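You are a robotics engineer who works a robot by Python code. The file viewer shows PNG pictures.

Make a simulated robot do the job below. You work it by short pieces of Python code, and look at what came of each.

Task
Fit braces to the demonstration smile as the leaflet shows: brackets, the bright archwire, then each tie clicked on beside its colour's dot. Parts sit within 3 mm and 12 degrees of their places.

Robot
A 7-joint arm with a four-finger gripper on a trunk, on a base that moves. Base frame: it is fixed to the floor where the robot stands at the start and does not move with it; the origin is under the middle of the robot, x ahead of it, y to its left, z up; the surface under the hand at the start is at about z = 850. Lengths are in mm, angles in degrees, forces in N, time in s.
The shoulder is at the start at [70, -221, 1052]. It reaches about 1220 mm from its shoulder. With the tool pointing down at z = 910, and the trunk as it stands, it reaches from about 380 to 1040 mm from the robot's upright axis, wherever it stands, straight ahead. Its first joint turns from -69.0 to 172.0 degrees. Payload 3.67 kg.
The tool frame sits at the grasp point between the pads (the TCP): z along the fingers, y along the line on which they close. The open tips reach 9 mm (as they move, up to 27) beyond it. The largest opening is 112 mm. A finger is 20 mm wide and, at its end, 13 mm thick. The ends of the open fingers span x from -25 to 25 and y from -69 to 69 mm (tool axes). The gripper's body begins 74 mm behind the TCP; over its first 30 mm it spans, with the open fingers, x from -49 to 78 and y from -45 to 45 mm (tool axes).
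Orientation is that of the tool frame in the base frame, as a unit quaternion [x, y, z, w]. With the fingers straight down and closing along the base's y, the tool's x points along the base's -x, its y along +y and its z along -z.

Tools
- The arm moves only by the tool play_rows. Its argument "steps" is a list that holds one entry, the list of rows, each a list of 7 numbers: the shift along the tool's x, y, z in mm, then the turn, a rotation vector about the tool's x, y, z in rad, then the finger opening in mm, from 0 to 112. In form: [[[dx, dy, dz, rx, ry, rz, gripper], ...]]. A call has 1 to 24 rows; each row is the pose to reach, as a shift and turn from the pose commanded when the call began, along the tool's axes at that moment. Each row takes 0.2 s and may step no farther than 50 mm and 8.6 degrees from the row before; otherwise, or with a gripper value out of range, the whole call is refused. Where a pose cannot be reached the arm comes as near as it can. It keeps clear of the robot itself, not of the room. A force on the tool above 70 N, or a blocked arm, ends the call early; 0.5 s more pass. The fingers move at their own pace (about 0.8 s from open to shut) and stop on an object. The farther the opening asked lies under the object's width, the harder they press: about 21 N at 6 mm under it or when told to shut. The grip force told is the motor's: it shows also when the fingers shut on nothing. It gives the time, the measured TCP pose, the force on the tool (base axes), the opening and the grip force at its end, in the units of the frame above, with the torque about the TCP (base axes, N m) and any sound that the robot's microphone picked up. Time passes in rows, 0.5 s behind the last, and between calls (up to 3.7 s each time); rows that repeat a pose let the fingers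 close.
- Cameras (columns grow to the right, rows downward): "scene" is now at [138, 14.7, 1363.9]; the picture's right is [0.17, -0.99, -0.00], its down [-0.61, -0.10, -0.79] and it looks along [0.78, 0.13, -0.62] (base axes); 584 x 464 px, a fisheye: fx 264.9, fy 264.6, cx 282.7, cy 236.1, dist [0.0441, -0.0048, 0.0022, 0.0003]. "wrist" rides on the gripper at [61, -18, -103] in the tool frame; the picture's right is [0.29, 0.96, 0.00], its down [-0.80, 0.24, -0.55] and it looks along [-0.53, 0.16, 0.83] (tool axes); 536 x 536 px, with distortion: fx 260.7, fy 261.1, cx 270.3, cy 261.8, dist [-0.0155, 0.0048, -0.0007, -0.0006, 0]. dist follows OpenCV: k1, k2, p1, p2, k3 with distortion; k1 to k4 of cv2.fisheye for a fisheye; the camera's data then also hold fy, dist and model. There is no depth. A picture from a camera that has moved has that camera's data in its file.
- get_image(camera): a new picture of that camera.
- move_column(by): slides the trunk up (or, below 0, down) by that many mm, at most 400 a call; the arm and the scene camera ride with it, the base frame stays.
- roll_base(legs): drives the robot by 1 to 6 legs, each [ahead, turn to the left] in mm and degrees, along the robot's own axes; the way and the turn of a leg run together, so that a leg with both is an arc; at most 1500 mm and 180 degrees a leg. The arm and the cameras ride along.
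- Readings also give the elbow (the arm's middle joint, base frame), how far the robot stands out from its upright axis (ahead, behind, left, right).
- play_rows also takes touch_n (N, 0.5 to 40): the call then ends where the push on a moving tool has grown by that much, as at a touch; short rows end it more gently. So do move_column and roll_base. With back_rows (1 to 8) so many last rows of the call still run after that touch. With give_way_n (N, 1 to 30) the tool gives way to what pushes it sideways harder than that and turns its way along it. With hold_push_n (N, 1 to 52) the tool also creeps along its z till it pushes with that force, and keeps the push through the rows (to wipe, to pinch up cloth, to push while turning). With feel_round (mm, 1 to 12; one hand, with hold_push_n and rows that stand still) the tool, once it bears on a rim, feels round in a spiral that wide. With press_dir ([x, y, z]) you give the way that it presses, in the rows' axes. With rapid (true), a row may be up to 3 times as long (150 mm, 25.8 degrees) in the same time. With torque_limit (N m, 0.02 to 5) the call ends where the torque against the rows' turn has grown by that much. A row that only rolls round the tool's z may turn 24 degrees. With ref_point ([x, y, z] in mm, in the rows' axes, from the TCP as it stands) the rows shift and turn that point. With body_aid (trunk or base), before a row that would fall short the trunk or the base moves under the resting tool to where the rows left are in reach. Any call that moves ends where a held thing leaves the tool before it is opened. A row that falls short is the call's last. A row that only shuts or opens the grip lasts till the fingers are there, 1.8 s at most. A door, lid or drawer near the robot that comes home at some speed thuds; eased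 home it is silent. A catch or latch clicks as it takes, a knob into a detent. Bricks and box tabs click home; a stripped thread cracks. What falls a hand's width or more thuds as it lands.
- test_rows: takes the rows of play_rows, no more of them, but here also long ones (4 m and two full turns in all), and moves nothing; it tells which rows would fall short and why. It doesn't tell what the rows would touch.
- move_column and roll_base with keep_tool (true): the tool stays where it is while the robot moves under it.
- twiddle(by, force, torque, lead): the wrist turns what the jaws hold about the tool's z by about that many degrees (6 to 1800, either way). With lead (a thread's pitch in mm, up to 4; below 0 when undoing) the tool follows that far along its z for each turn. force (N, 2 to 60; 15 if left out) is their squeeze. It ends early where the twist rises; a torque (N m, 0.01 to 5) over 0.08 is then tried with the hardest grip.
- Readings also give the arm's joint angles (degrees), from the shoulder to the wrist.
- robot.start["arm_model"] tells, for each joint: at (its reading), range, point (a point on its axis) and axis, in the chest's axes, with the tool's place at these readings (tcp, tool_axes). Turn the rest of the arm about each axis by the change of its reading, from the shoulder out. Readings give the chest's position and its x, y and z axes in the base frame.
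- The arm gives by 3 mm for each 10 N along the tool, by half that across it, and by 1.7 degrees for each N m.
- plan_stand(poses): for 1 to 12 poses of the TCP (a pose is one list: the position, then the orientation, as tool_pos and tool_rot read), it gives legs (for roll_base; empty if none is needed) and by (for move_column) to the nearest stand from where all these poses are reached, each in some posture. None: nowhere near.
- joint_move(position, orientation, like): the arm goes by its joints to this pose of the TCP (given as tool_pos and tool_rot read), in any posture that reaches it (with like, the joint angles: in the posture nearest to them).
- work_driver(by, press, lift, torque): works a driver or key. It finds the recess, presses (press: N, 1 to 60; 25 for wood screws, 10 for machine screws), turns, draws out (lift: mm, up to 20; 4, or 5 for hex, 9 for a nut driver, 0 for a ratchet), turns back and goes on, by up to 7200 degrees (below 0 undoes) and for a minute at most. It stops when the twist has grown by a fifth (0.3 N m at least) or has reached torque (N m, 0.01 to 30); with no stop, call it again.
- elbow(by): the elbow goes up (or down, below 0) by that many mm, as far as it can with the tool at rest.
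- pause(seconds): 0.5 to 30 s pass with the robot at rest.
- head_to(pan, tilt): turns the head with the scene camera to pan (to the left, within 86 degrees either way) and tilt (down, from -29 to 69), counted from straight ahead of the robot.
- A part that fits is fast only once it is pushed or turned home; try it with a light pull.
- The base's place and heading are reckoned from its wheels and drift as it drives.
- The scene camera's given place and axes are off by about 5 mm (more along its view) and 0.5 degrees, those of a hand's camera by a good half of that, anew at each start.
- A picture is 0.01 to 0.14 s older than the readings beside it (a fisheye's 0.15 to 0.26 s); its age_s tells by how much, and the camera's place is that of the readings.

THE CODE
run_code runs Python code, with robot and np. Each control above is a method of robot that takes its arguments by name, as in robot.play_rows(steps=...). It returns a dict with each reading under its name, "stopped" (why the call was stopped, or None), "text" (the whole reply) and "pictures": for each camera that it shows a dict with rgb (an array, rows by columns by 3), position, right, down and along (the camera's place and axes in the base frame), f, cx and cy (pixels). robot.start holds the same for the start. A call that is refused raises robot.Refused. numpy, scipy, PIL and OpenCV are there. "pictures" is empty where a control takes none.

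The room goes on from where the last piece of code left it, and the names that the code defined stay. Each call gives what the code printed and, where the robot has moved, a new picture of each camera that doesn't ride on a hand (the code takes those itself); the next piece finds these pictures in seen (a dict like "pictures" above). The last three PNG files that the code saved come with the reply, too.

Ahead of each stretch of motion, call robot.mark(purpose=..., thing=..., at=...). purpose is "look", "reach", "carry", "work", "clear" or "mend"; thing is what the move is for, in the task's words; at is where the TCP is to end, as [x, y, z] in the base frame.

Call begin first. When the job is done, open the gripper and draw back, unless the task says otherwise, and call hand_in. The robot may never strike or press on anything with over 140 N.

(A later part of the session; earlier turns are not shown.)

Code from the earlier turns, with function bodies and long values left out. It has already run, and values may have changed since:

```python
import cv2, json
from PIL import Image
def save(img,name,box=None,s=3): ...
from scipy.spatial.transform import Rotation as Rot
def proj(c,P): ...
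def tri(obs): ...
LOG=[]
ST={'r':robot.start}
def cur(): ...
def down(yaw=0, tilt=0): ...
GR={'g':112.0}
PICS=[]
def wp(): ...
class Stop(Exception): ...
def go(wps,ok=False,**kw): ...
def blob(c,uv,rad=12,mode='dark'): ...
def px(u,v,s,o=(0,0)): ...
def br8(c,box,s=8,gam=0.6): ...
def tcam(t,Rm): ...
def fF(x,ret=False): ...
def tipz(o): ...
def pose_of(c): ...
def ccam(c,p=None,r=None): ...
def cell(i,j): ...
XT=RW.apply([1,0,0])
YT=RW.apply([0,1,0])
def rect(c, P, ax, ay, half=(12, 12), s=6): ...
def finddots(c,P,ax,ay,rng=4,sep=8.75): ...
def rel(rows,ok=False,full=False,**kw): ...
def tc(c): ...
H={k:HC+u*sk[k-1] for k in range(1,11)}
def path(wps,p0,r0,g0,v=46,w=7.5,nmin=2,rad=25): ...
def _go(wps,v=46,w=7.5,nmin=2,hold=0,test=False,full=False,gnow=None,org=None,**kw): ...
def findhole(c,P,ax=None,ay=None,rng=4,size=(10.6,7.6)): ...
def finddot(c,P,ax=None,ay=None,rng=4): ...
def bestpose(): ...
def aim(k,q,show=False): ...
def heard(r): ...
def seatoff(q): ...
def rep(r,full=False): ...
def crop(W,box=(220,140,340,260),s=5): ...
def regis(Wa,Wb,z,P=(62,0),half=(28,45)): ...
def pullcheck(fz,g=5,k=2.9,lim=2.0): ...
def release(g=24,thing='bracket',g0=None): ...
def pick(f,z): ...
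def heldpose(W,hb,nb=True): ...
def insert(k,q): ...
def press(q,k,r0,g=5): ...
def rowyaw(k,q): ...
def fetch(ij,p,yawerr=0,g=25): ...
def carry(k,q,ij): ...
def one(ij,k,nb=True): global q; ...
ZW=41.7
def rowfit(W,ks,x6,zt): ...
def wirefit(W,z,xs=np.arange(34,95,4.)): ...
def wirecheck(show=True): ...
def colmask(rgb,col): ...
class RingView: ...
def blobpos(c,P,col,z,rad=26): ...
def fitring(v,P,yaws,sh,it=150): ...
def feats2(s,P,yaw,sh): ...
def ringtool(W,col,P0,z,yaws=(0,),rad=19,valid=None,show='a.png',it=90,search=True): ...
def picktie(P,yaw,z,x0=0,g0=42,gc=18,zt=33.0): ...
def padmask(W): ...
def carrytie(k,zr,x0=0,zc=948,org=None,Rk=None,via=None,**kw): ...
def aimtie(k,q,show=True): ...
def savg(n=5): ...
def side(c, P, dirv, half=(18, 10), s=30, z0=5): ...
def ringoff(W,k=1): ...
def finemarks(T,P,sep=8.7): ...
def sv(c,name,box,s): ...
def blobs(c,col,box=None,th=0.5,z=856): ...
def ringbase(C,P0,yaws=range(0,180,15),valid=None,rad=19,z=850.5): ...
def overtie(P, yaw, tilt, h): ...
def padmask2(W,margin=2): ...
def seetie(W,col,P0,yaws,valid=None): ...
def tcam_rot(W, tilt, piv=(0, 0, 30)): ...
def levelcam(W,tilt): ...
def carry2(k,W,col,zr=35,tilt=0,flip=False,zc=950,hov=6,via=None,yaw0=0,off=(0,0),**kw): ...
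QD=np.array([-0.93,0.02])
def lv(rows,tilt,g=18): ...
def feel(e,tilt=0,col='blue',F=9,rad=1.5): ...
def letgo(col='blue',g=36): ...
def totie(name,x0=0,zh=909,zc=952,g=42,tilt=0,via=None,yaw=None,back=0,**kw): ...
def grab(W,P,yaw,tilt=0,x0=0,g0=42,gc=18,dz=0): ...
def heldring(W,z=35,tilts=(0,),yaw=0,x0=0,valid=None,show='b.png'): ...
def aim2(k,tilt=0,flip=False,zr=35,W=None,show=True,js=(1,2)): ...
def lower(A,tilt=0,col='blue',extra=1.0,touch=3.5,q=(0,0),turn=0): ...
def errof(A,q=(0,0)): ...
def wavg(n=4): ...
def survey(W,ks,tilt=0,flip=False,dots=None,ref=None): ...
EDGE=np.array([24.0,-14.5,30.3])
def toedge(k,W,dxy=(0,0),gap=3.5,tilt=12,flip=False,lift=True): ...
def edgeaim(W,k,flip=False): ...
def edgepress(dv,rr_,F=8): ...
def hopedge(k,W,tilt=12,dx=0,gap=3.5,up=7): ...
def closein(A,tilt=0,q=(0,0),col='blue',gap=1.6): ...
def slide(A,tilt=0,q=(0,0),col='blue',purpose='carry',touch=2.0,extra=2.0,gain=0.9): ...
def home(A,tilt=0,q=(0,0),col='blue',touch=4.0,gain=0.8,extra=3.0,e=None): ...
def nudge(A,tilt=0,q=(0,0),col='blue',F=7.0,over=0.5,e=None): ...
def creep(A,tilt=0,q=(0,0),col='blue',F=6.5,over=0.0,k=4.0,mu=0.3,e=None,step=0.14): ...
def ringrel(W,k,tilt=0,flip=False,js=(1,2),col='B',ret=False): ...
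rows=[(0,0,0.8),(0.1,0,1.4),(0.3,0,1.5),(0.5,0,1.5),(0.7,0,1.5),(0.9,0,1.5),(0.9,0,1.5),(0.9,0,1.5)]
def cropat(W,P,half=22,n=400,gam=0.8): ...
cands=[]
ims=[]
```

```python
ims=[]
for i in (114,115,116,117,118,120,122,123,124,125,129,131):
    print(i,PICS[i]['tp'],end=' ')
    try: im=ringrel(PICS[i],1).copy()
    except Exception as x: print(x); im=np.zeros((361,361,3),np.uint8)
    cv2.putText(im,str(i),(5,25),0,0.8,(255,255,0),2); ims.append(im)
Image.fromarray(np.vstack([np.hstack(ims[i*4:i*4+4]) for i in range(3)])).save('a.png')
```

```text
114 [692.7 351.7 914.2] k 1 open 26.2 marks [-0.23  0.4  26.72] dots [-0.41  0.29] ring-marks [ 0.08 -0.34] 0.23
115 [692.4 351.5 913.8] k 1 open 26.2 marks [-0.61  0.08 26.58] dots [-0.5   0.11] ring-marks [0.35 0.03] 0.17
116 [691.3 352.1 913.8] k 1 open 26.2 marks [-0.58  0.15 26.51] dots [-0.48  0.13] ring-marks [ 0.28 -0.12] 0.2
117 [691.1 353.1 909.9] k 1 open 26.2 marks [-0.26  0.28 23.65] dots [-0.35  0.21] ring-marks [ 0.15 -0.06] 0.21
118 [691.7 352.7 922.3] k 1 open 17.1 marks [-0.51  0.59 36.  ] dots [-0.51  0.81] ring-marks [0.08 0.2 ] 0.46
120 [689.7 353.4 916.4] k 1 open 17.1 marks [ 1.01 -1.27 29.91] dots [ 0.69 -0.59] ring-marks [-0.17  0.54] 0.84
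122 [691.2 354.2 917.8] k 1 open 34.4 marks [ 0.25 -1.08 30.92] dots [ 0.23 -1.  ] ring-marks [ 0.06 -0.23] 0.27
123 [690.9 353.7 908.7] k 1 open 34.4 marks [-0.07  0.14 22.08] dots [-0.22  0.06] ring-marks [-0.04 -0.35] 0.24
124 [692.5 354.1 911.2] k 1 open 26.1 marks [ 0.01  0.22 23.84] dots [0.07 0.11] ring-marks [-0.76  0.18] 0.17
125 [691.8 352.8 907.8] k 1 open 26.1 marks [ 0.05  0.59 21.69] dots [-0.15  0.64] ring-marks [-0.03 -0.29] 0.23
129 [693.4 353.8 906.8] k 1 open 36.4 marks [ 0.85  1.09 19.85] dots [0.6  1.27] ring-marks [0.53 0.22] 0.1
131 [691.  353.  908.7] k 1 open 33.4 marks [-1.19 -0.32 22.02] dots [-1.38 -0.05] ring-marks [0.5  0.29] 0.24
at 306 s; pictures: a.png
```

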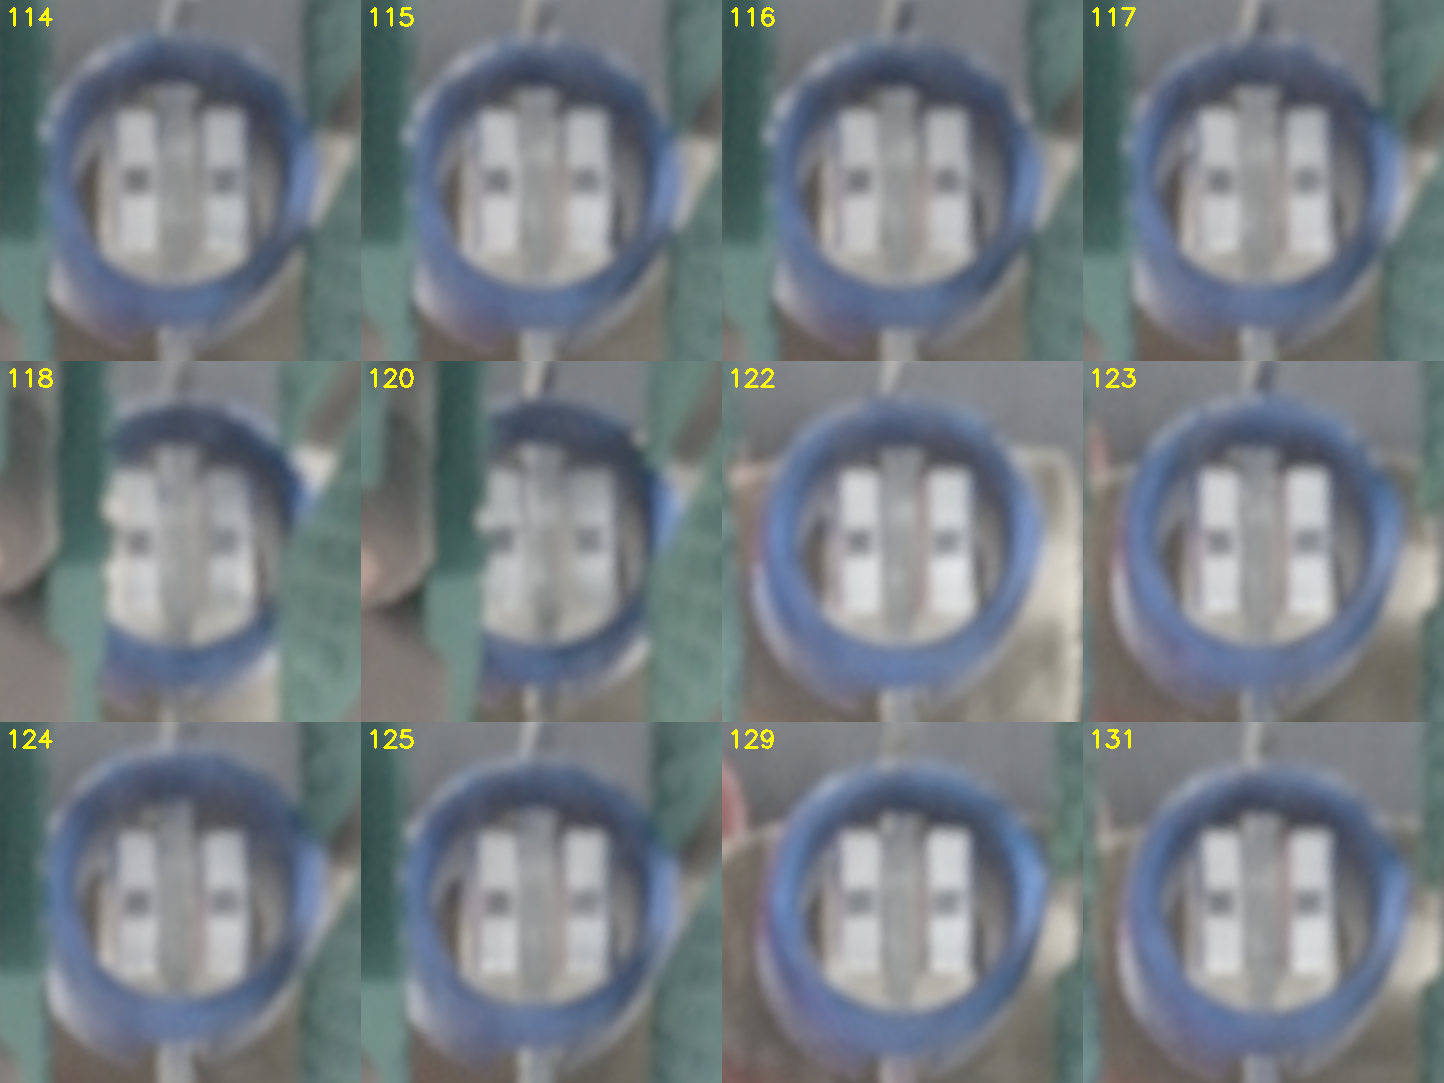

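```python
for L in LOG:
    if L['clock']>207 and 'ft_torque' in L:
        F_=np.array(L.get('mean force',L['contact_force'])); 
        if F_[2]<2.8: continue
        R_=Rot.from_quat(L['tool_rot']); f=R_.inv().apply(F_); t=R_.inv().apply(L['ft_torque'])*1000; z=L['tool_pos'][2]-877
        # t = r x f with r=(x,y,z)
        x=(z*f[0]-t[1])/f[2]; y=(t[0]+z*f[1])/f[2]
        print(L['clock'],'f',f.round(1),'t',t.round(0),'bears at %.1f %.1f'%(x,y),L['opening'],L.get('heard',''))
print([ (L['clock'],L['ft_torque']) for L in LOG if L['clock']>285 and abs(L['contact_force'][2])<1.2])
```

```text
209.1 f [ -1.8  -1.7 -12. ] t [22.  7. 50.] bears at 6.2 3.5 26.2 
210.0 f [  0.2  -0.2 -16.7] t [-31.  -6.  20.] bears at -0.8 2.2 26.2 
211.2 f [  0.9   0.1 -19.1] t [-31.  -6.  10.] bears at -1.8 1.4 26.2 
216.6 f [  3.    2.2 -23.2] t [-10. 143. -30.] bears at 1.1 -3.2 17.1 
217.5 f [  2.    0.5 -34.4] t [ 51. 144. -11.] bears at 1.9 -2.1 17.1 
224.0 f [ -1.3   1.8 -10. ] t [-32. -16.  40.] bears at 2.5 -2.4 26.1 
227.9 f [  1.2   0.8 -12.5] t [-14. 113.  30.] bears at 5.9 -1.1 26.1 
232.0 f [ 0.1  0.4 -7.3] t [ 17.  48. -30.] bears at 6.2 -4.0 25.9 
236.1 f [-0.6  0.5 -5.9] t [45. 34. 30.] bears at 8.7 -10.3 25.9 snap
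252.1 f [-0.7 -0.3 -8. ] t [13. -1. 29.] bears at 2.8 -0.5 25.6 pop, snap
267.9 f [ 1.6 -4.1 -9.4] t [102.  65. -80.] bears at 0.6 5.4 27.5 
297.5 f [ 0.2  0.2 -3.2] t [-51.  -1.  -0.] bears at -2.8 14.3 26.3 
299.0 f [ 1.9  1.9 -9.4] t [-112.   -0.  -10.] bears at -6.9 5.1 26.3 
300.5 f [ 1.9 -0.  -6.2] t [-85.  36.  -0.] bears at -4.6 14.0 26.3 
302.4 f [-1.2 -1.5 -8.4] t [  8. -12.  30.] bears at 3.5 5.2 26.3 
304.7 f [-1.2  0.4 -3. ] t [-23. -16. -40.] bears at 8.1 2.7 26.3 
306.4 f [-3.7 -0.  -7.7] t [-83. -66. -30.] bears at 8.0 10.9 26.3 
[(285.5, [-0.03, 0.04, 0.04]), (287.5, [0.02, 0.03, -0.04]), (291.2, [0.0, 0.01, -0.01]), (292.1, [0.01, -0.01, -0.02]), (294.3, [-0.04, 0.0, -0.03]), (296.2, [0.0, 0.03, -0.06])]
at 306 s; pictures: none, as the robot has not moved
```

```python
import io,contextlib
def polar(W,k,tilt=0,flip=False,js=(1,2),col='B',label=''):
    with contextlib.redirect_stdout(io.StringIO()): A_=aim2(k,tilt,flip,W=W,show=False,js=js)
    T=levelcam(W,tilt); P=np.r_[0.5*(A_['marks']+A_['fine']),A_['zt']-12]
    # unrolled outer wall of the ring, around the bracket's middle; angles from the wire's direction
    a=np.radians(np.arange(-40,40.1,0.2)+A_['slope']); z=np.arange(0,13,0.05)
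    Aa,Z=np.meshgrid(a,z); Pw=np.stack([P[0]+0.1+14*np.cos(Aa),P[1]+14*np.sin(Aa),P[2]+Z],-1)
    uv=proj(T,Pw).astype(np.float32); im=cv2.remap(W['rgb'].astype(np.float32),uv[...,0],uv[...,1],cv2.INTER_CUBIC)
    v=(255*(np.clip(im,0,255)/255)**0.5).astype(np.uint8).copy()
    cv2.line(v,(200,0),(200,30),(255,255,0),1); cv2.line(v,(200,230),(200,260),(255,255,0),1); cv2.putText(v,label,(5,25),0,0.7,(255,255,0),2); return v
items=[(115,1,0,'115 no'),(117,1,0,'117 no'),(123,1,0,'123 no'),(128,1,0,'128 no'),(129,1,0,'129 yes'),(131,1,0,'131 yes'),(136,1,0,'136 yes'),(142,3,5,'142 no'),(143,3,5,'143 yes'),(144,3,5,'144 yes'),(181,6,0,'181 no'),(182,6,0,'182 no'),(183,6,0,'183 no'),(184,6,0,'184 no'),(len(PICS)-1,6,0,'now no')]
ims=[polar(PICS[i],k,t,label=l) for i,k,t,l in items]; ims.append(ims[0]*0)
Image.fromarray(np.vstack([np.hstack(ims[i*4:i*4+4]) for i in range(4)])).save('a.png')
```

```text
at 306 s; pictures: a.png
```

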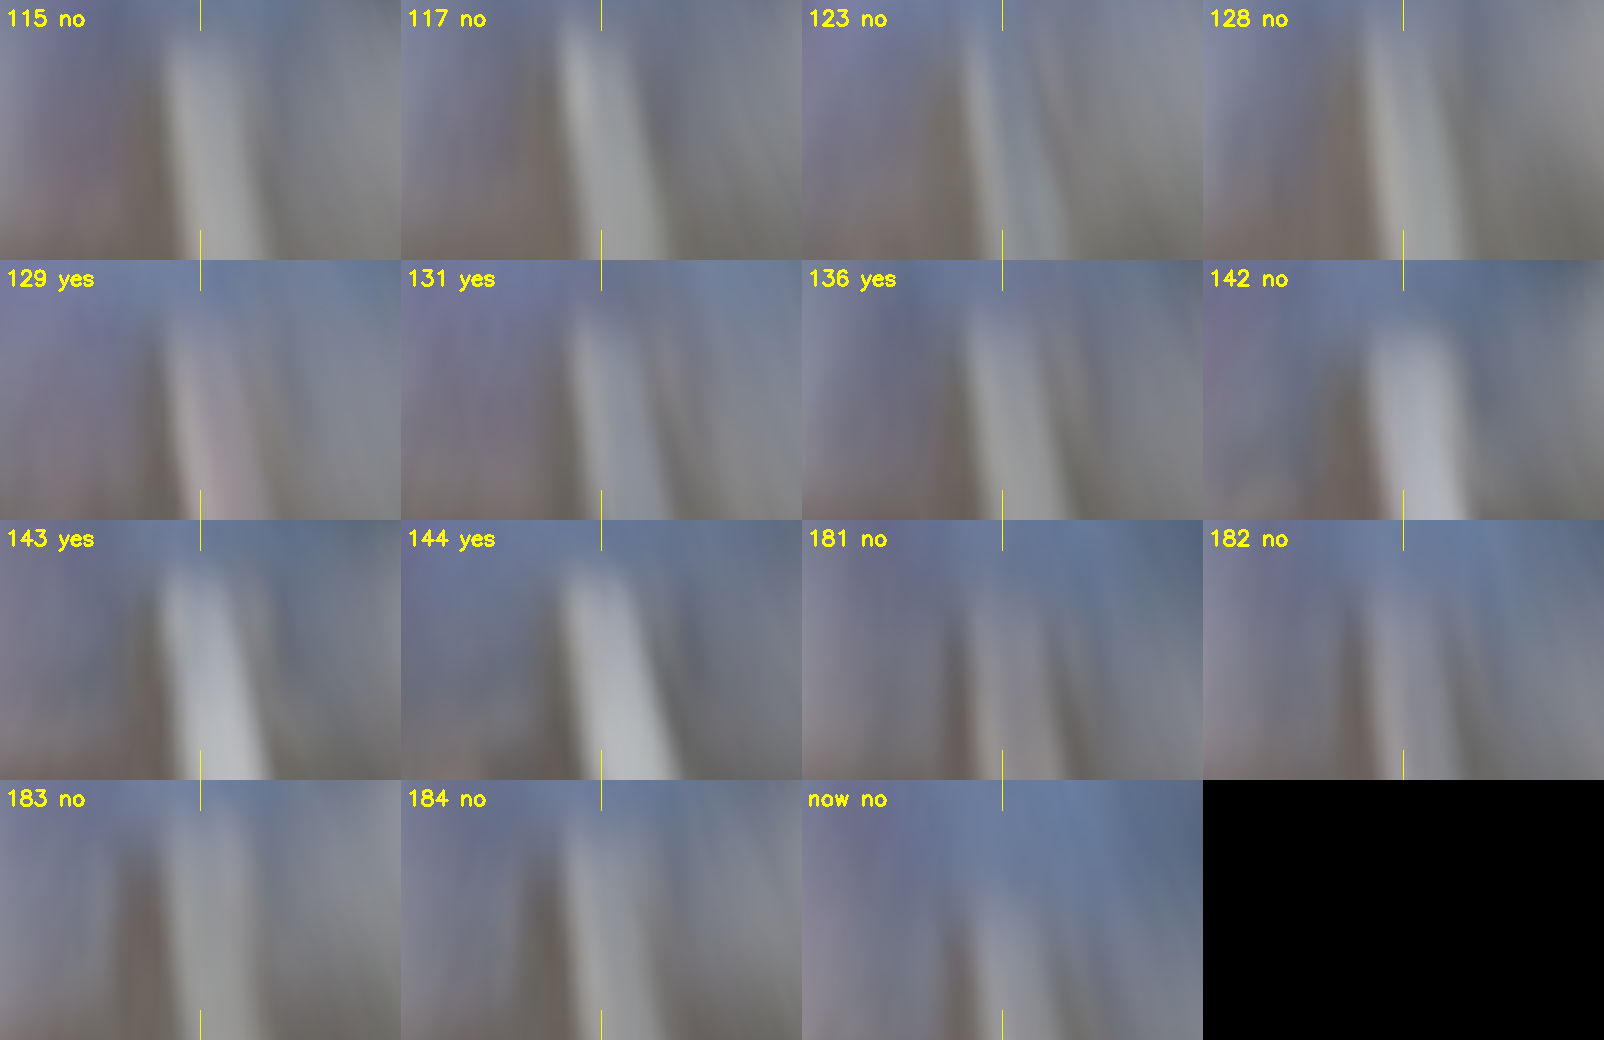

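```python
robot.mark(purpose='mend',thing='blue tie',at=(cur()[0]+[0,0,3]).round(1).tolist())
r=rel([(-1.0,0,-1.8,18),(-1.8,-0.1,-3.8,18),(-2.2,-0.2,-5.8,18)])
A=aim2(6,zr=34.6); print(0.5*(A['dots']+0.5*(A['marks']+A['fine']))-[-1.07,0.03])
```

```text
t 307.5 p [664.1, 164.4, 913.7] F [0.0, 0.8, -0.1] open 26.3 grip 20.1  {'heard': 'pop'}
zt 39.49 vis 40.11 pose [-0.2 -0.6] dots [-1.62  0.18] (36, 36) slope -2.11 marks [-1.56  0.12] [-1.54  0.26] sep 8.88 sc 0.60 tilt [-0.07  0.17]
[-0.51  0.16]
at 307 s; pictures: scene, a.png
```

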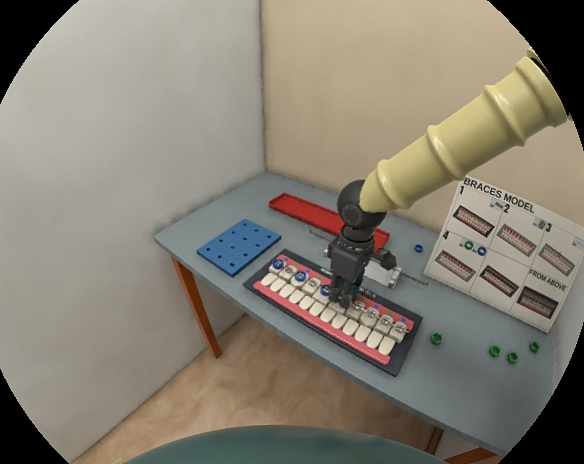

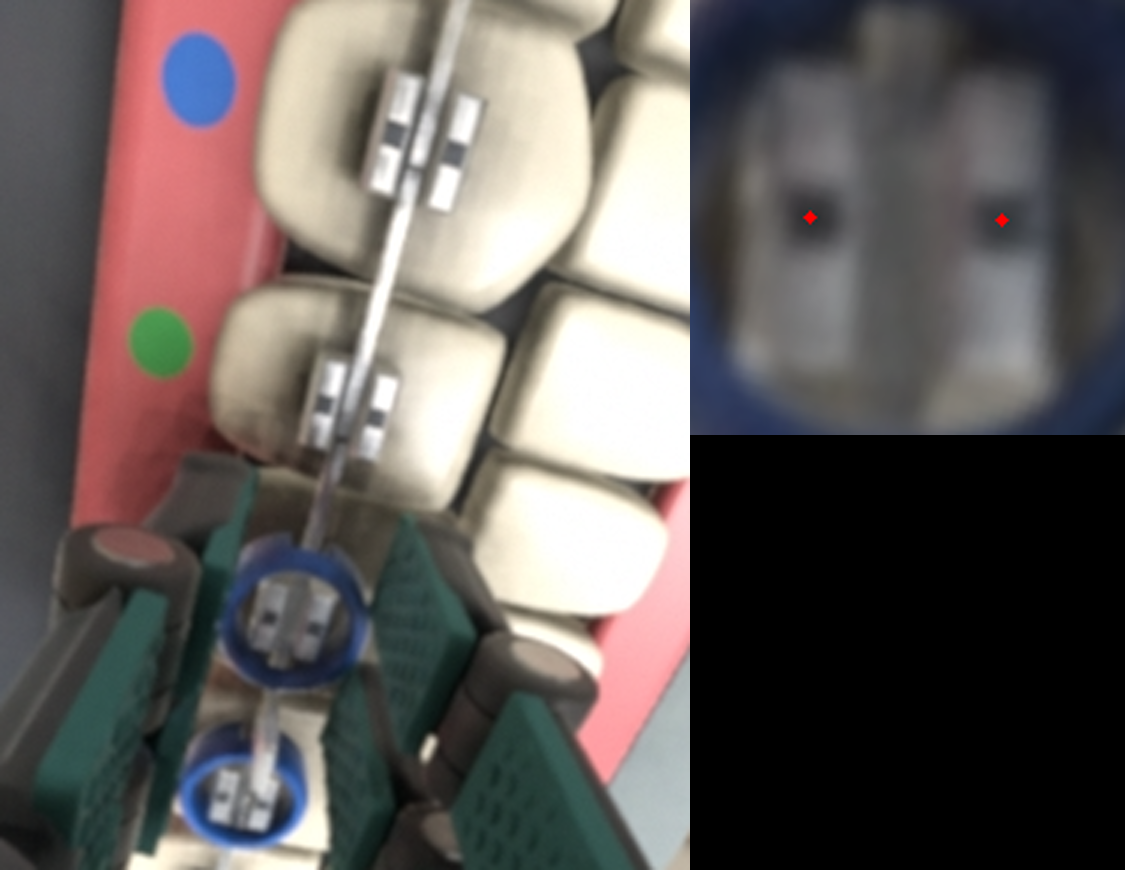

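```python
def presshome(e,dz,tilt=0,col='blue',F=7,purpose='work'):
    robot.mark(purpose=purpose,thing=col+' tie',at=(cur()[0]+cur()[1].apply([e[0],e[1],dz])).round(1).tolist())
    z=dz+F/2.9; n=max(int(np.ceil((dz-1)/2.0)),1)
    zs=list(np.linspace(0,dz-1,n+1)[1:])+[dz+0.3,dz+1.5,z,z,z]
    return rel(lv([(e[0],e[1],a) for a in zs],tilt,GR['g']))
r=presshome([-0.45,0.12],3.0)
A=aim2(6,zr=34.6); _=ringrel(PICS[-1],6)
```

```text
t 308.7 p [663.8, 164.3, 910.2] F [-1.14, -4.17, 9.75] open 26.3 grip 20.5  {'heard': 'snap'}
zt 35.77 vis 37.15 pose [-0.6 -1. ] dots [-0.97 -0.02] (36, 36) slope -2.08 marks [-0.66 -0.08] [-0.68 -0.04] sep 8.88 sc 0.69 tilt [-0.32  0.07]
k 6 open 26.3 marks [-0.67 -0.06 24.46] dots [-0.97 -0.02] ring-marks [0.34 0.2 ] 0.22
at 309 s; pictures: scene, a.png
```

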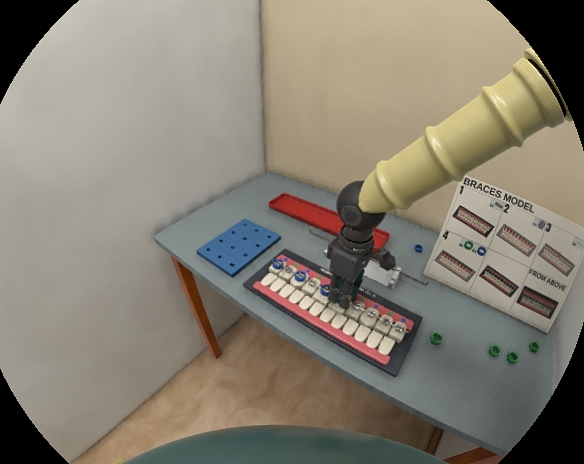

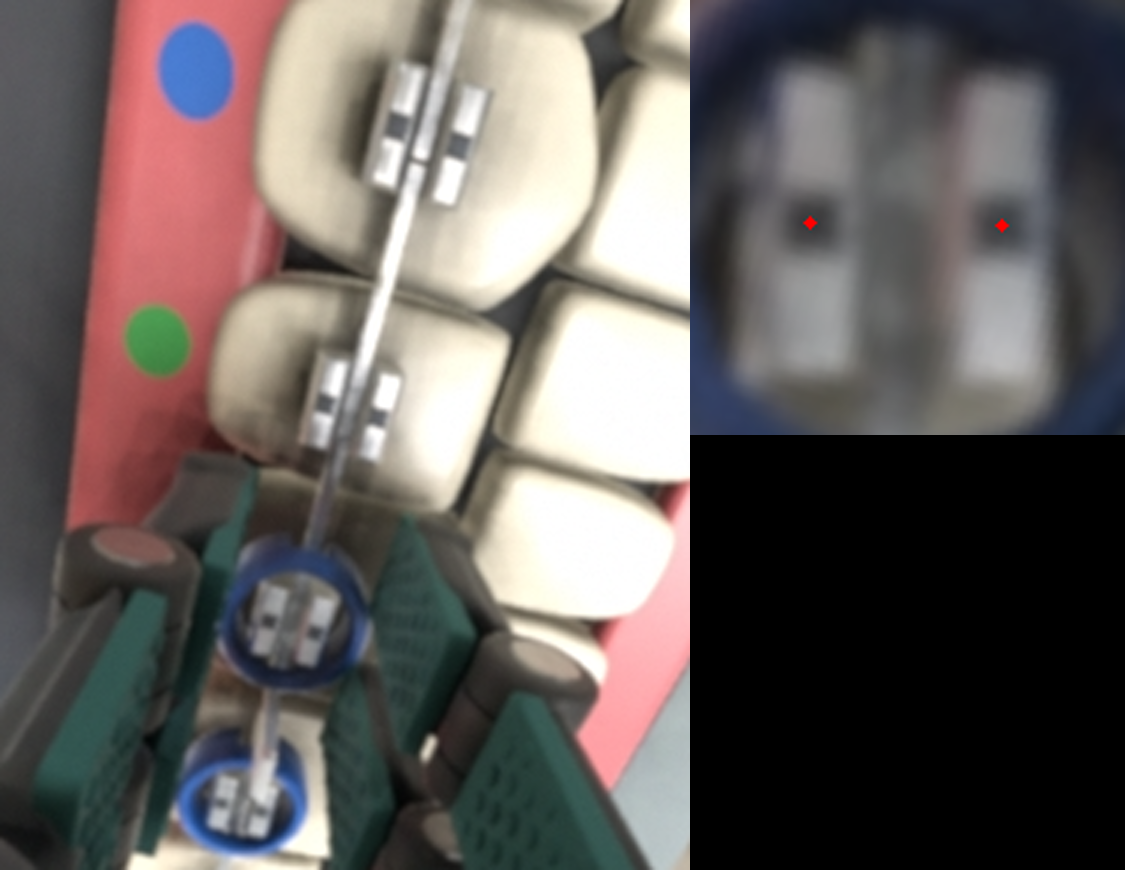

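```python
def ftool(r=None):
    r=ST['r'] if r is None else r
    return Rot.from_quat(r['tool_rot']).inv().apply(r.get('mean force',r['contact_force']))
f=ftool(); print(f)
robot.mark(purpose='work',thing='blue tie',at=cur()[0].round(1).tolist())
d=np.array([f[0]/3.4,f[1]/3.4,(f[2]-0.8)/3.0])
r=rel([(*(d*[0.6,0.6,0.3]),18),(*(d*[1,1,0.65]),18),(*(d*[1,1,0.9]),18),(*d,18),(*d,18),(*d,18)]); print(ftool())
```

```text
[ 4.36  0.37 -9.73]
t 310.0 p [663.9, 164.2, 910.2] F [-0.69, 0.29, -2.47] open 26.3 grip 19.9  
[-0.17  0.74  2.47]
at 310 s; pictures: scene
```

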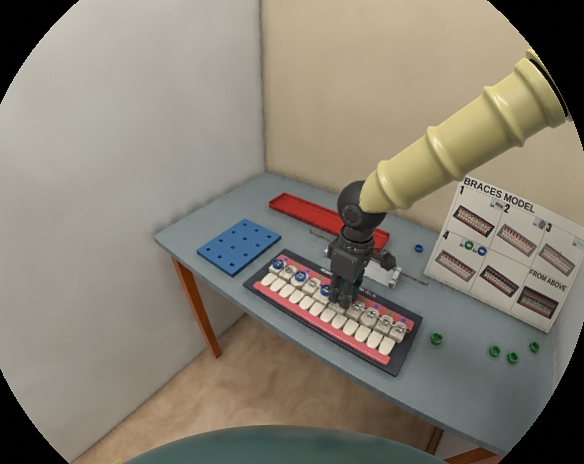

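```python
robot.mark(purpose='clear',thing='blue tie',at=cur()[0].round(1).tolist())
r=rel([(0,0,1.0,18),(0,0,1.0,38)]); assert not heard(r)
A=aim2(6,zr=34.6,show=False); _=ringrel(PICS[-1],6)
p,r_=pose_of(PICS[-1]); e=A['dots']-QD
tg=p+r_.apply([e[0],e[1],0])+H[5]-H[6]; tg[2]=p[2]+0.5
robot.mark(purpose='reach',thing='blue tie',at=tg.round(1).tolist())
r=go([(tg,down(82.2),37)],org=(p,r_),v=20); assert not heard(r)
A=aim2(5,zr=34.6); _=ringrel(PICS[-1],5)
```

```text
t 310.7 p [663.1, 163.5, 912.7] F [1.1, -0.2, -0.3] open 38.4 grip 0.1  
zt 37.41 vis 37.12 pose [-0.3 -1.8] dots [-1.61 -0.49] (36, 36) slope -2.06 marks [-1.67 -0.36] [-1.66 -0.31] sep 8.75 sc 0.81 tilt [0.22 0.4 ]
k 6 open 38.4 marks [-1.67 -0.34 25.26] dots [-1.61 -0.49] ring-marks [0.16 0.12] 0.26
t 312.5 p [670.1, 208.6, 911.6] F [-0.4, -0.1, 0.2] open 37.8 grip 0.1  
zt 36.45 vis 35.68 pose [ 0.2 -1.4] dots [-1.12 -0.04] (36, 33) slope 0.19 marks [-0.8  -0.04] [-0.8  -0.02] sep 9.00 sc 0.76 tilt [-0.3  -0.07]
k 5 open 37.8 marks [-0.8  -0.03 24.07] dots [-1.12 -0.04] ring-marks [ 0.28 -0.03] 0.36
at 313 s; pictures: scene, a.png
```

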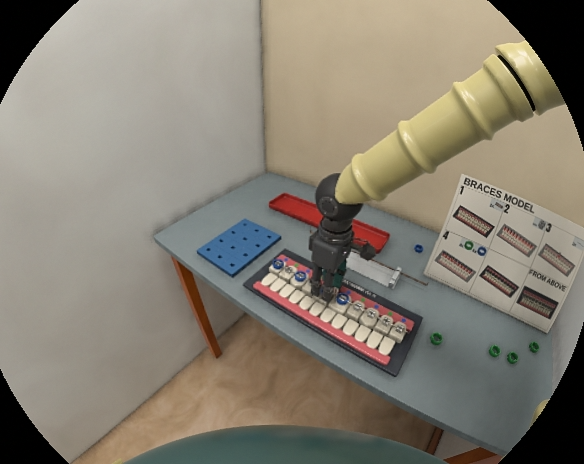

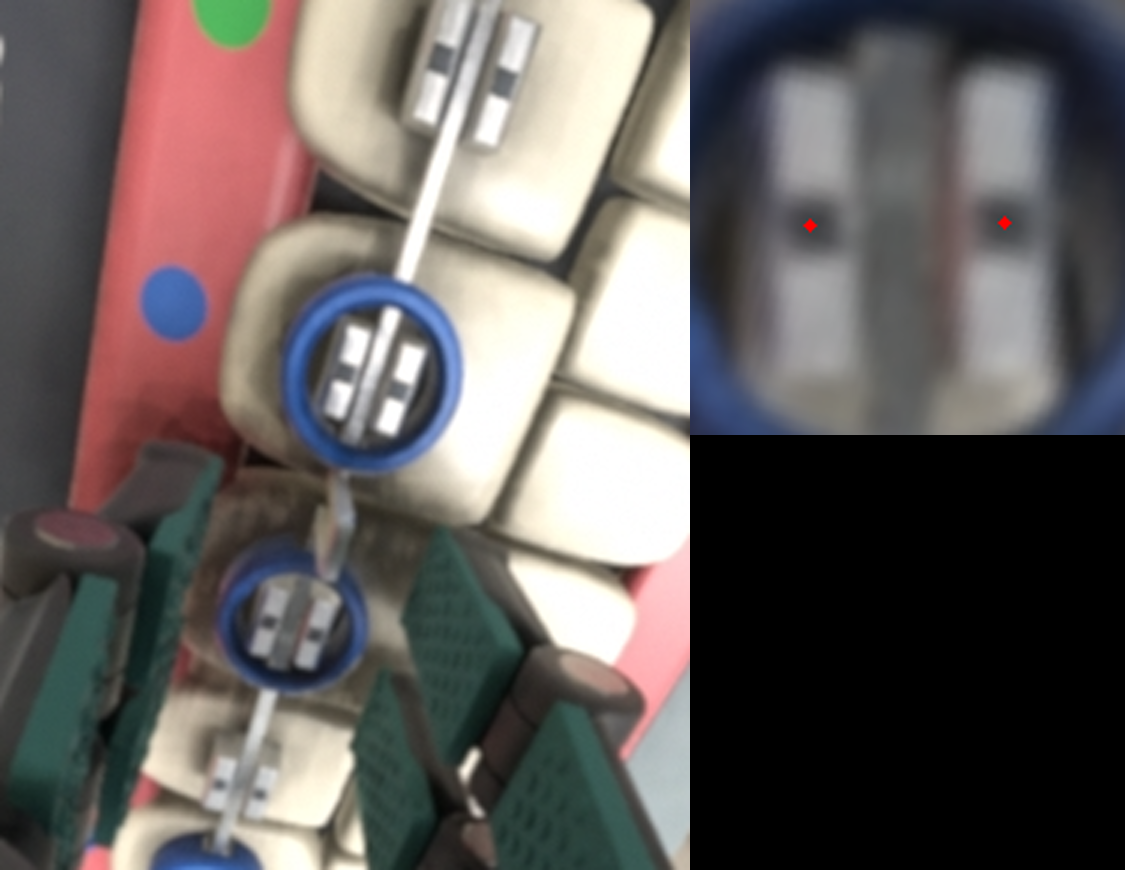

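```python
robot.mark(purpose='work',thing='blue tie',at=cur()[0].round(1).tolist())
r=rel([(0,0,0,30),(0,0,0,18),(0,0,0,18),(0,0,0,18)]); f=ftool(); print(f)
if not heard(r) and f[2]<1.0:
    d=np.array([f[0]/4,f[1]/4,(f[2]-1.5)/3.4])
    r=rel([(*(d*0.6),18),(*d,18),(*d,18),(*d,18)]); print(ftool())
A=aim2(5,zr=34.6); _=ringrel(PICS[-1],5)
```

```text
t 313.9 p [670.0, 208.9, 911.3] F [0.42, -0.67, 0.03] open 26.0 grip 20.5  {'heard': 'pop'}
[ 0.61 -0.51 -0.03]
zt 36.03 vis 35.41 pose [ 0.3 -1. ] dots [-0.78 -0.19] (36, 30) slope 0.60 marks [-0.47 -0.19] [-0.48 -0.22] sep 8.75 sc 0.66 tilt [-0.24 -0.05]
k 5 open 26.0 marks [-0.47 -0.21 23.72] dots [-0.78 -0.19] ring-marks [0.32 0.28] 0.35
at 314 s; pictures: scene, a.png
```

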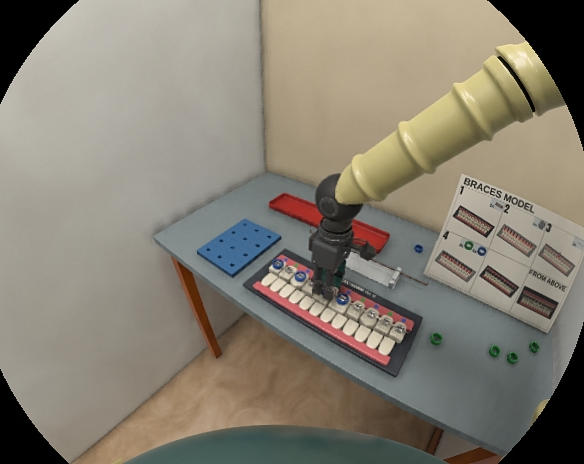

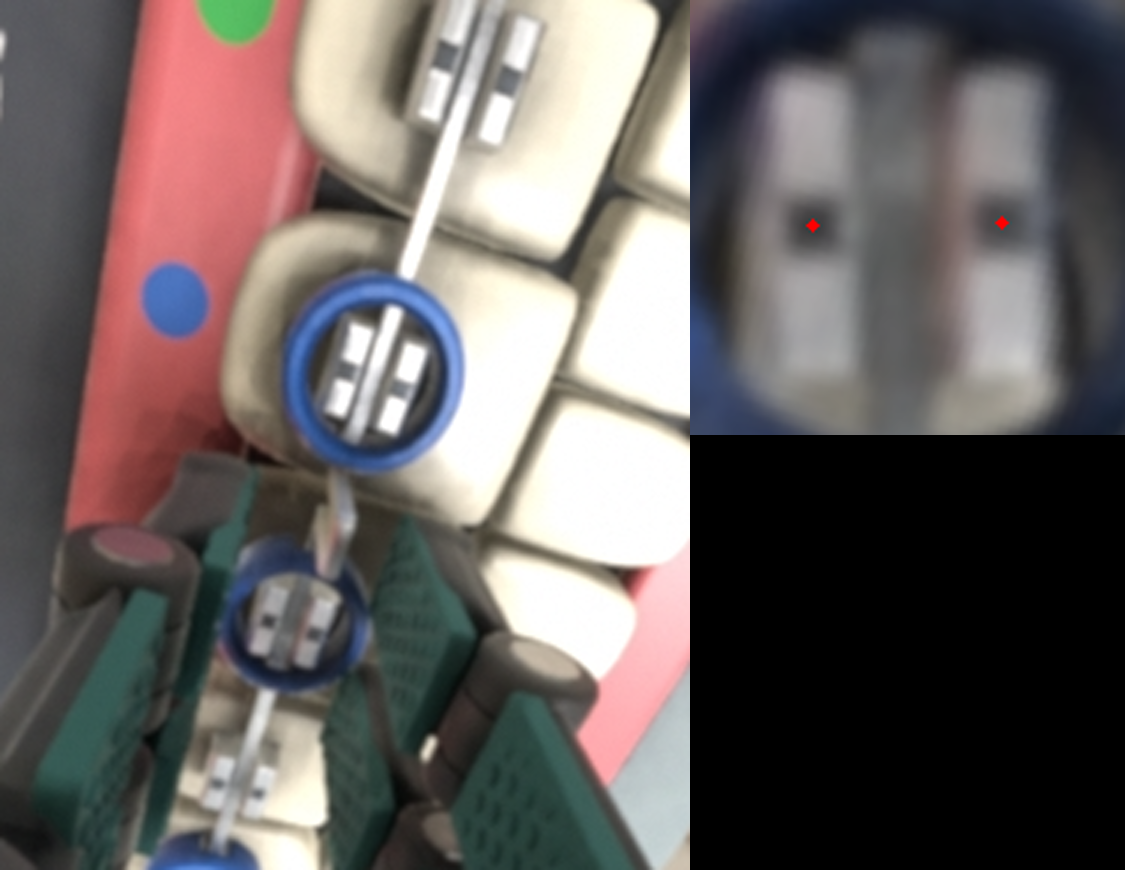

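```python
robot.mark(purpose='mend',thing='blue tie',at=cur()[0].round(1).tolist())
r=rel([(0.1,-0.1,-0.4,18),(0.1,-0.1,-0.8,18),(0.1,-0.1,-0.8,18),(0.1,-0.1,-0.8,18)]); print(ftool())
A=aim2(5,zr=34.6); _=ringrel(PICS[-1],5)
```

```text
t 314.8 p [670.2, 208.4, 912.3] F [-0.15, 0.09, 0.07] open 26.0 grip 20.5  
[-0.07  0.16 -0.07]
zt 37.69 vis 36.76 pose [-0.2 -1. ] dots [-0.88  0.11] (36, 33) slope 0.59 marks [-0.7   0.18] [-0.7   0.09] sep 8.88 sc 0.63 tilt [-0.31 -0.05]
k 5 open 26.0 marks [-0.7   0.13 25.23] dots [-0.88  0.11] ring-marks [0.06 0.23] 0.24
at 315 s; pictures: scene, a.png
```

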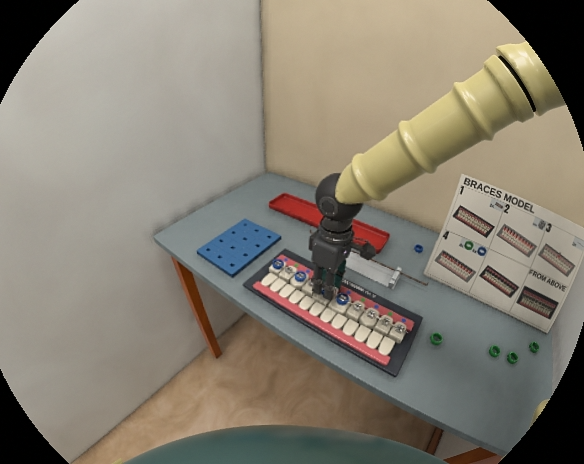

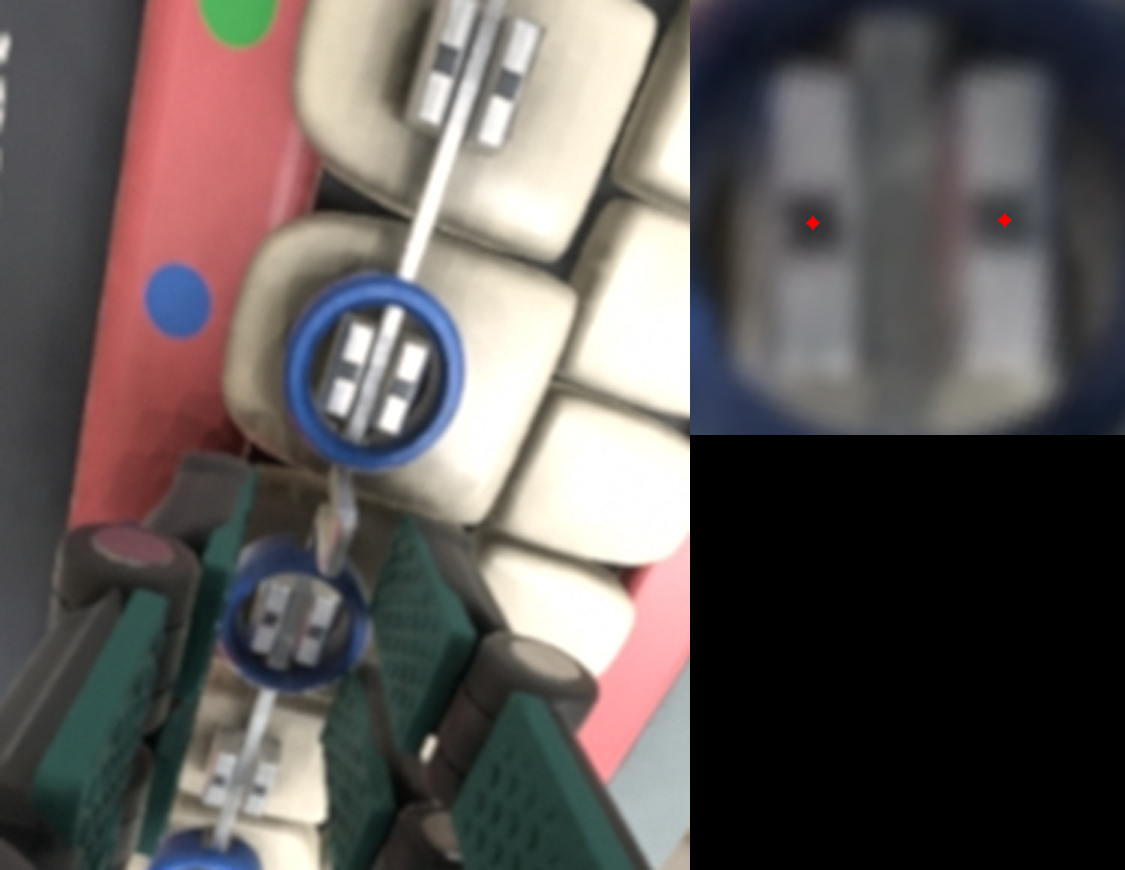

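```python
r=presshome([0.0,0.08],1.35,purpose='mend'); print(ftool())
A=aim2(5,zr=34.6); _=ringrel(PICS[-1],5)
```

```text
t 316.1 p [670.6, 207.5, 910.7] F [-0.63, -0.34, 8.72] open 26.0 grip 20.3  {'heard': 'snap'}
[ 0.46  0.59 -8.72]
zt 35.90 vis 35.56 pose [-1.  -0.3] dots [-1.05 -0.01] (36, 32) slope 0.63 marks [-0.62 -0.07] [-0.6  -0.09] sep 8.88 sc 0.67 tilt [-0.3  -0.07]
k 5 open 26.0 marks [-0.61 -0.08 23.73] dots [-1.05 -0.01] ring-marks [0.5  0.18] 0.47
at 316 s; pictures: scene, a.png
```

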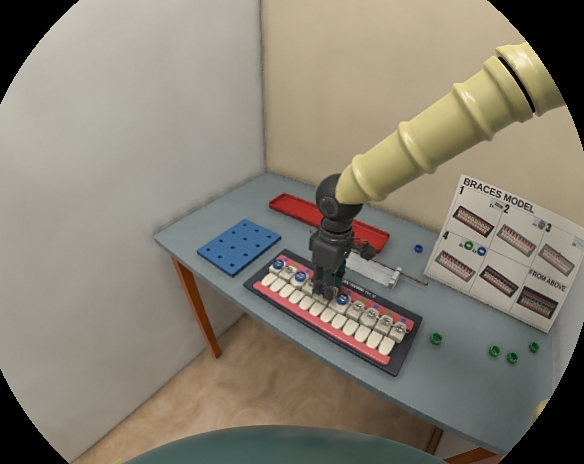

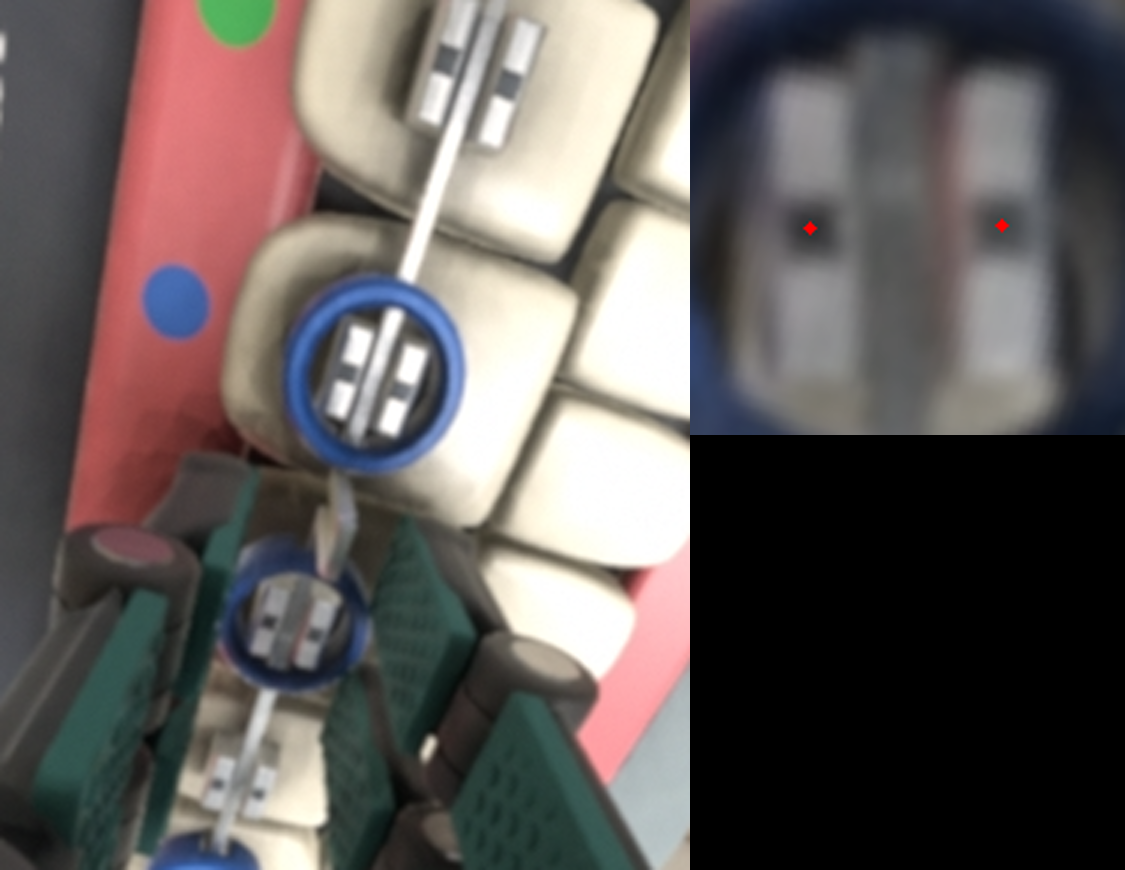

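```python
def letgo(col='blue',g=37,keep=2.5):
    f=ftool(); d=np.array([f[0]/3.6,f[1]/3.6,min((f[2]+keep)/3.4,0)])
    robot.mark(purpose='clear',thing=col+' tie',at=(cur()[0]+[0,0,25]).round(1).tolist())
    r=rel(([(*d,GR['g'])] if np.linalg.norm(d)>0.4 else [])+[(*(d if np.linalg.norm(d)>0.4 else d*0),g)])
    if 'heard' in r: raise Stop('heard '+r['heard'])
letgo()
r=toedge(5,wp(),dxy=(0.3,1.0)); assert not heard(r)
W=wavg(2); dv,rr_=edgeaim(W,5)
assert np.hypot(*dv[:2])<3.5 and 1<-dv[2]<8
r=edgepress(dv,rr_)
W=wavg(2); dv,rr_=edgeaim(W,5)
```

```text
t 317.0 p [670.4, 208.6, 909.3] F [-0.1, -1.0, 0.5] open 37.0 grip 0.1  
t 319.4 p [659.0, 228.7, 925.2] F [0.1, 0.6, 0.3] open 16.2 grip 0.0  
offsets [-0.05  1.02  0.  ] [-0.41  1.37  0.  ] edge->bracket (base) [-0.42 -0.31 -3.73]
clock: 322.2
tool_pos: [659.0, 228.2, 921.1]
tool_rot: [-0.654, 0.749, 0.07, 0.078]
contact_force: [-0.2, 0.6, 1.8]
ft_torque: [-0.02, -0.02, -0.01]
opening: 16.2
grip_force: 0.1
joint angles: [149.7, 13.6, 36.1, 128.3, -44.2, -29.7, 2.1]
elbow: [595.1, -152.7, 1480.0]
joints allow a turn about the tool's z of: [190.0, -200.0]
trunk travel left (down, up): [-501.0, 339.0]
robot x, y, heading: [147.0, 26.2, 20.6]
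stands out: [591.0, 280.0, 300.0, 411.0]
chest position: [148.5, 25.8, 1053.1]
chest axes: [[0.9358, 0.3525, -0.0001], [-0.3525, 0.9358, 0.0002], [0.0001, -0.0001, 1.0]]
head pan, tilt: [9.8, 38.1]
stops so far: 1
stopped in row 11: the force on the tool changed by as much as was asked; the commanded pose now lies on the row's line, as far along as the tool got
offsets [-0.24  0.54  0.  ] [-0.41  0.79  0.  ] edge->bracket (base) [-0.43  0.17  0.88]
at 322 s; pictures: scene, a.png
```

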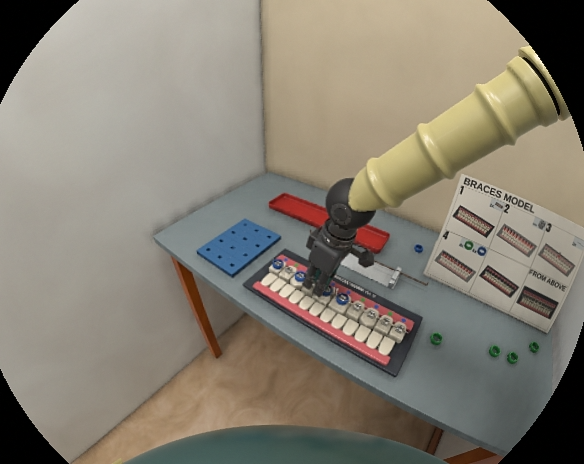

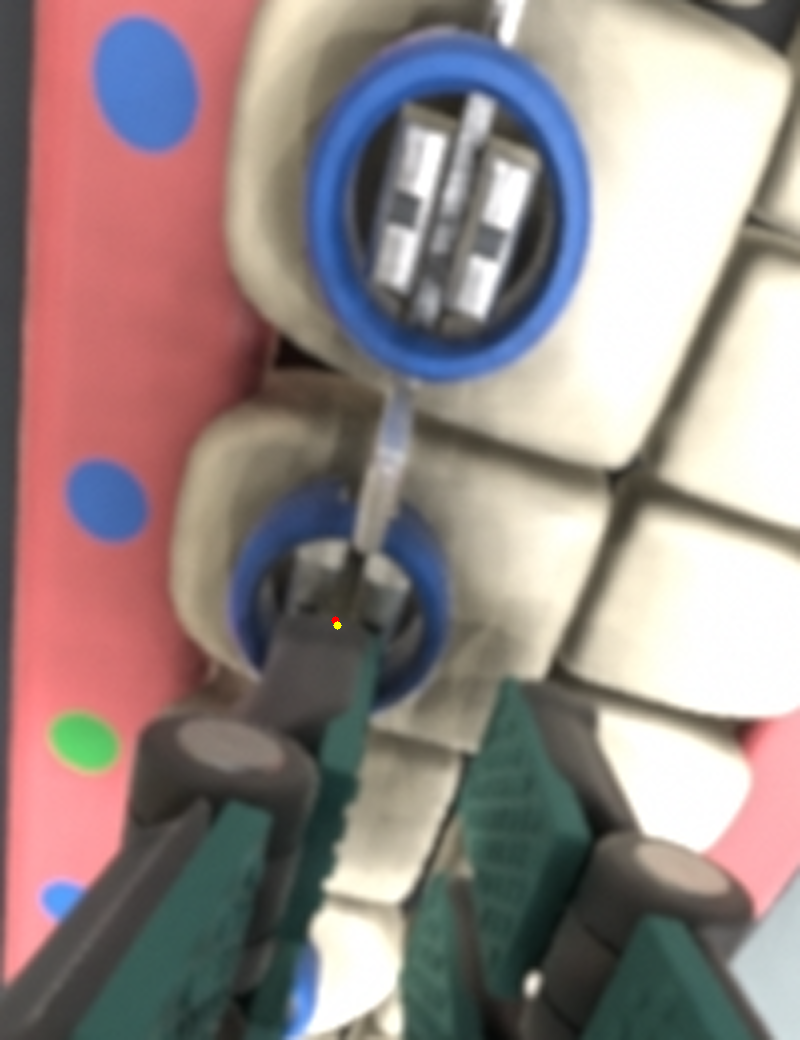

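```python
EDGE2=np.array([-24.0,-14.5,30.3])
def edgeaim(W,k,flip=False,E=None,j=1):
    E=EDGE if E is None else E
    C=ccam(W); p,r=pose_of(W); e=p+r.apply(E); s=-j if flip else j
    m=finddots(C,H[k+s]+[0,0,12],XT,YT,4); d=finddot(C,H[k+s]-YT*33.2+[0,0,-3.2],XT,YT,5)
    off=m['P']-(H[k+s]+[0,0,12]); od=d['P']-(H[k+s]-YT*33.2+[0,0,-3.2]); B_=H[k]+[0,0,12]+0.5*(off+od)
    print('offsets',off,od,'edge->bracket (base)',B_-e)
    im=np.clip(W['rgb'],0,255).astype(np.uint8)[40:330,170:370]; im=cv2.resize(im,None,fx=3,fy=3,interpolation=cv2.INTER_CUBIC)
    for P_,c_ in ((e,(255,0,0)),(B_,(255,255,0))):
        u=(proj(C,P_).ravel()-[170,40]+0.5)*3; cv2.circle(im,(int(u[0]),int(u[1])),3,c_,-1)
    Image.fromarray(im).save('a.png'); return B_-e,r
p,r_=pose_of(W); Rk=down(82.2,-12); tg=H[6]+[0,0.0,16.0]-Rk.apply(EDGE2)
robot.mark(purpose='mend',thing='bracket',at=(tg-[0,0,4]).round(1).tolist())
r=go([(p+[0,0,18],r_,16),(p+XT*14+[0,0,27],down(82.2,7),16),(tg+XT*1+[0,0,23],down(82.2,-10),16),(tg+XT*1+[0,0,10],Rk,16),(tg,Rk,16)],org=(p,r_),v=22,w=6); assert not heard(r)
print(r['elbow'])
W=wavg(2); dv,rr_=edgeaim(W,6,E=EDGE2,j=2)
```

```text
t 324.6 p [647.4, 147.9, 925.3] F [1.1, -0.3, -0.4] open 16.2 grip 0.0  
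[578.1, -131.2, 1489.1]
offsets [-1.68 -0.27  0.  ] [-1.84 -0.56  0.  ] edge->bracket (base) [-0.41  1.02 -3.64]
at 325 s; pictures: scene, a.png
```

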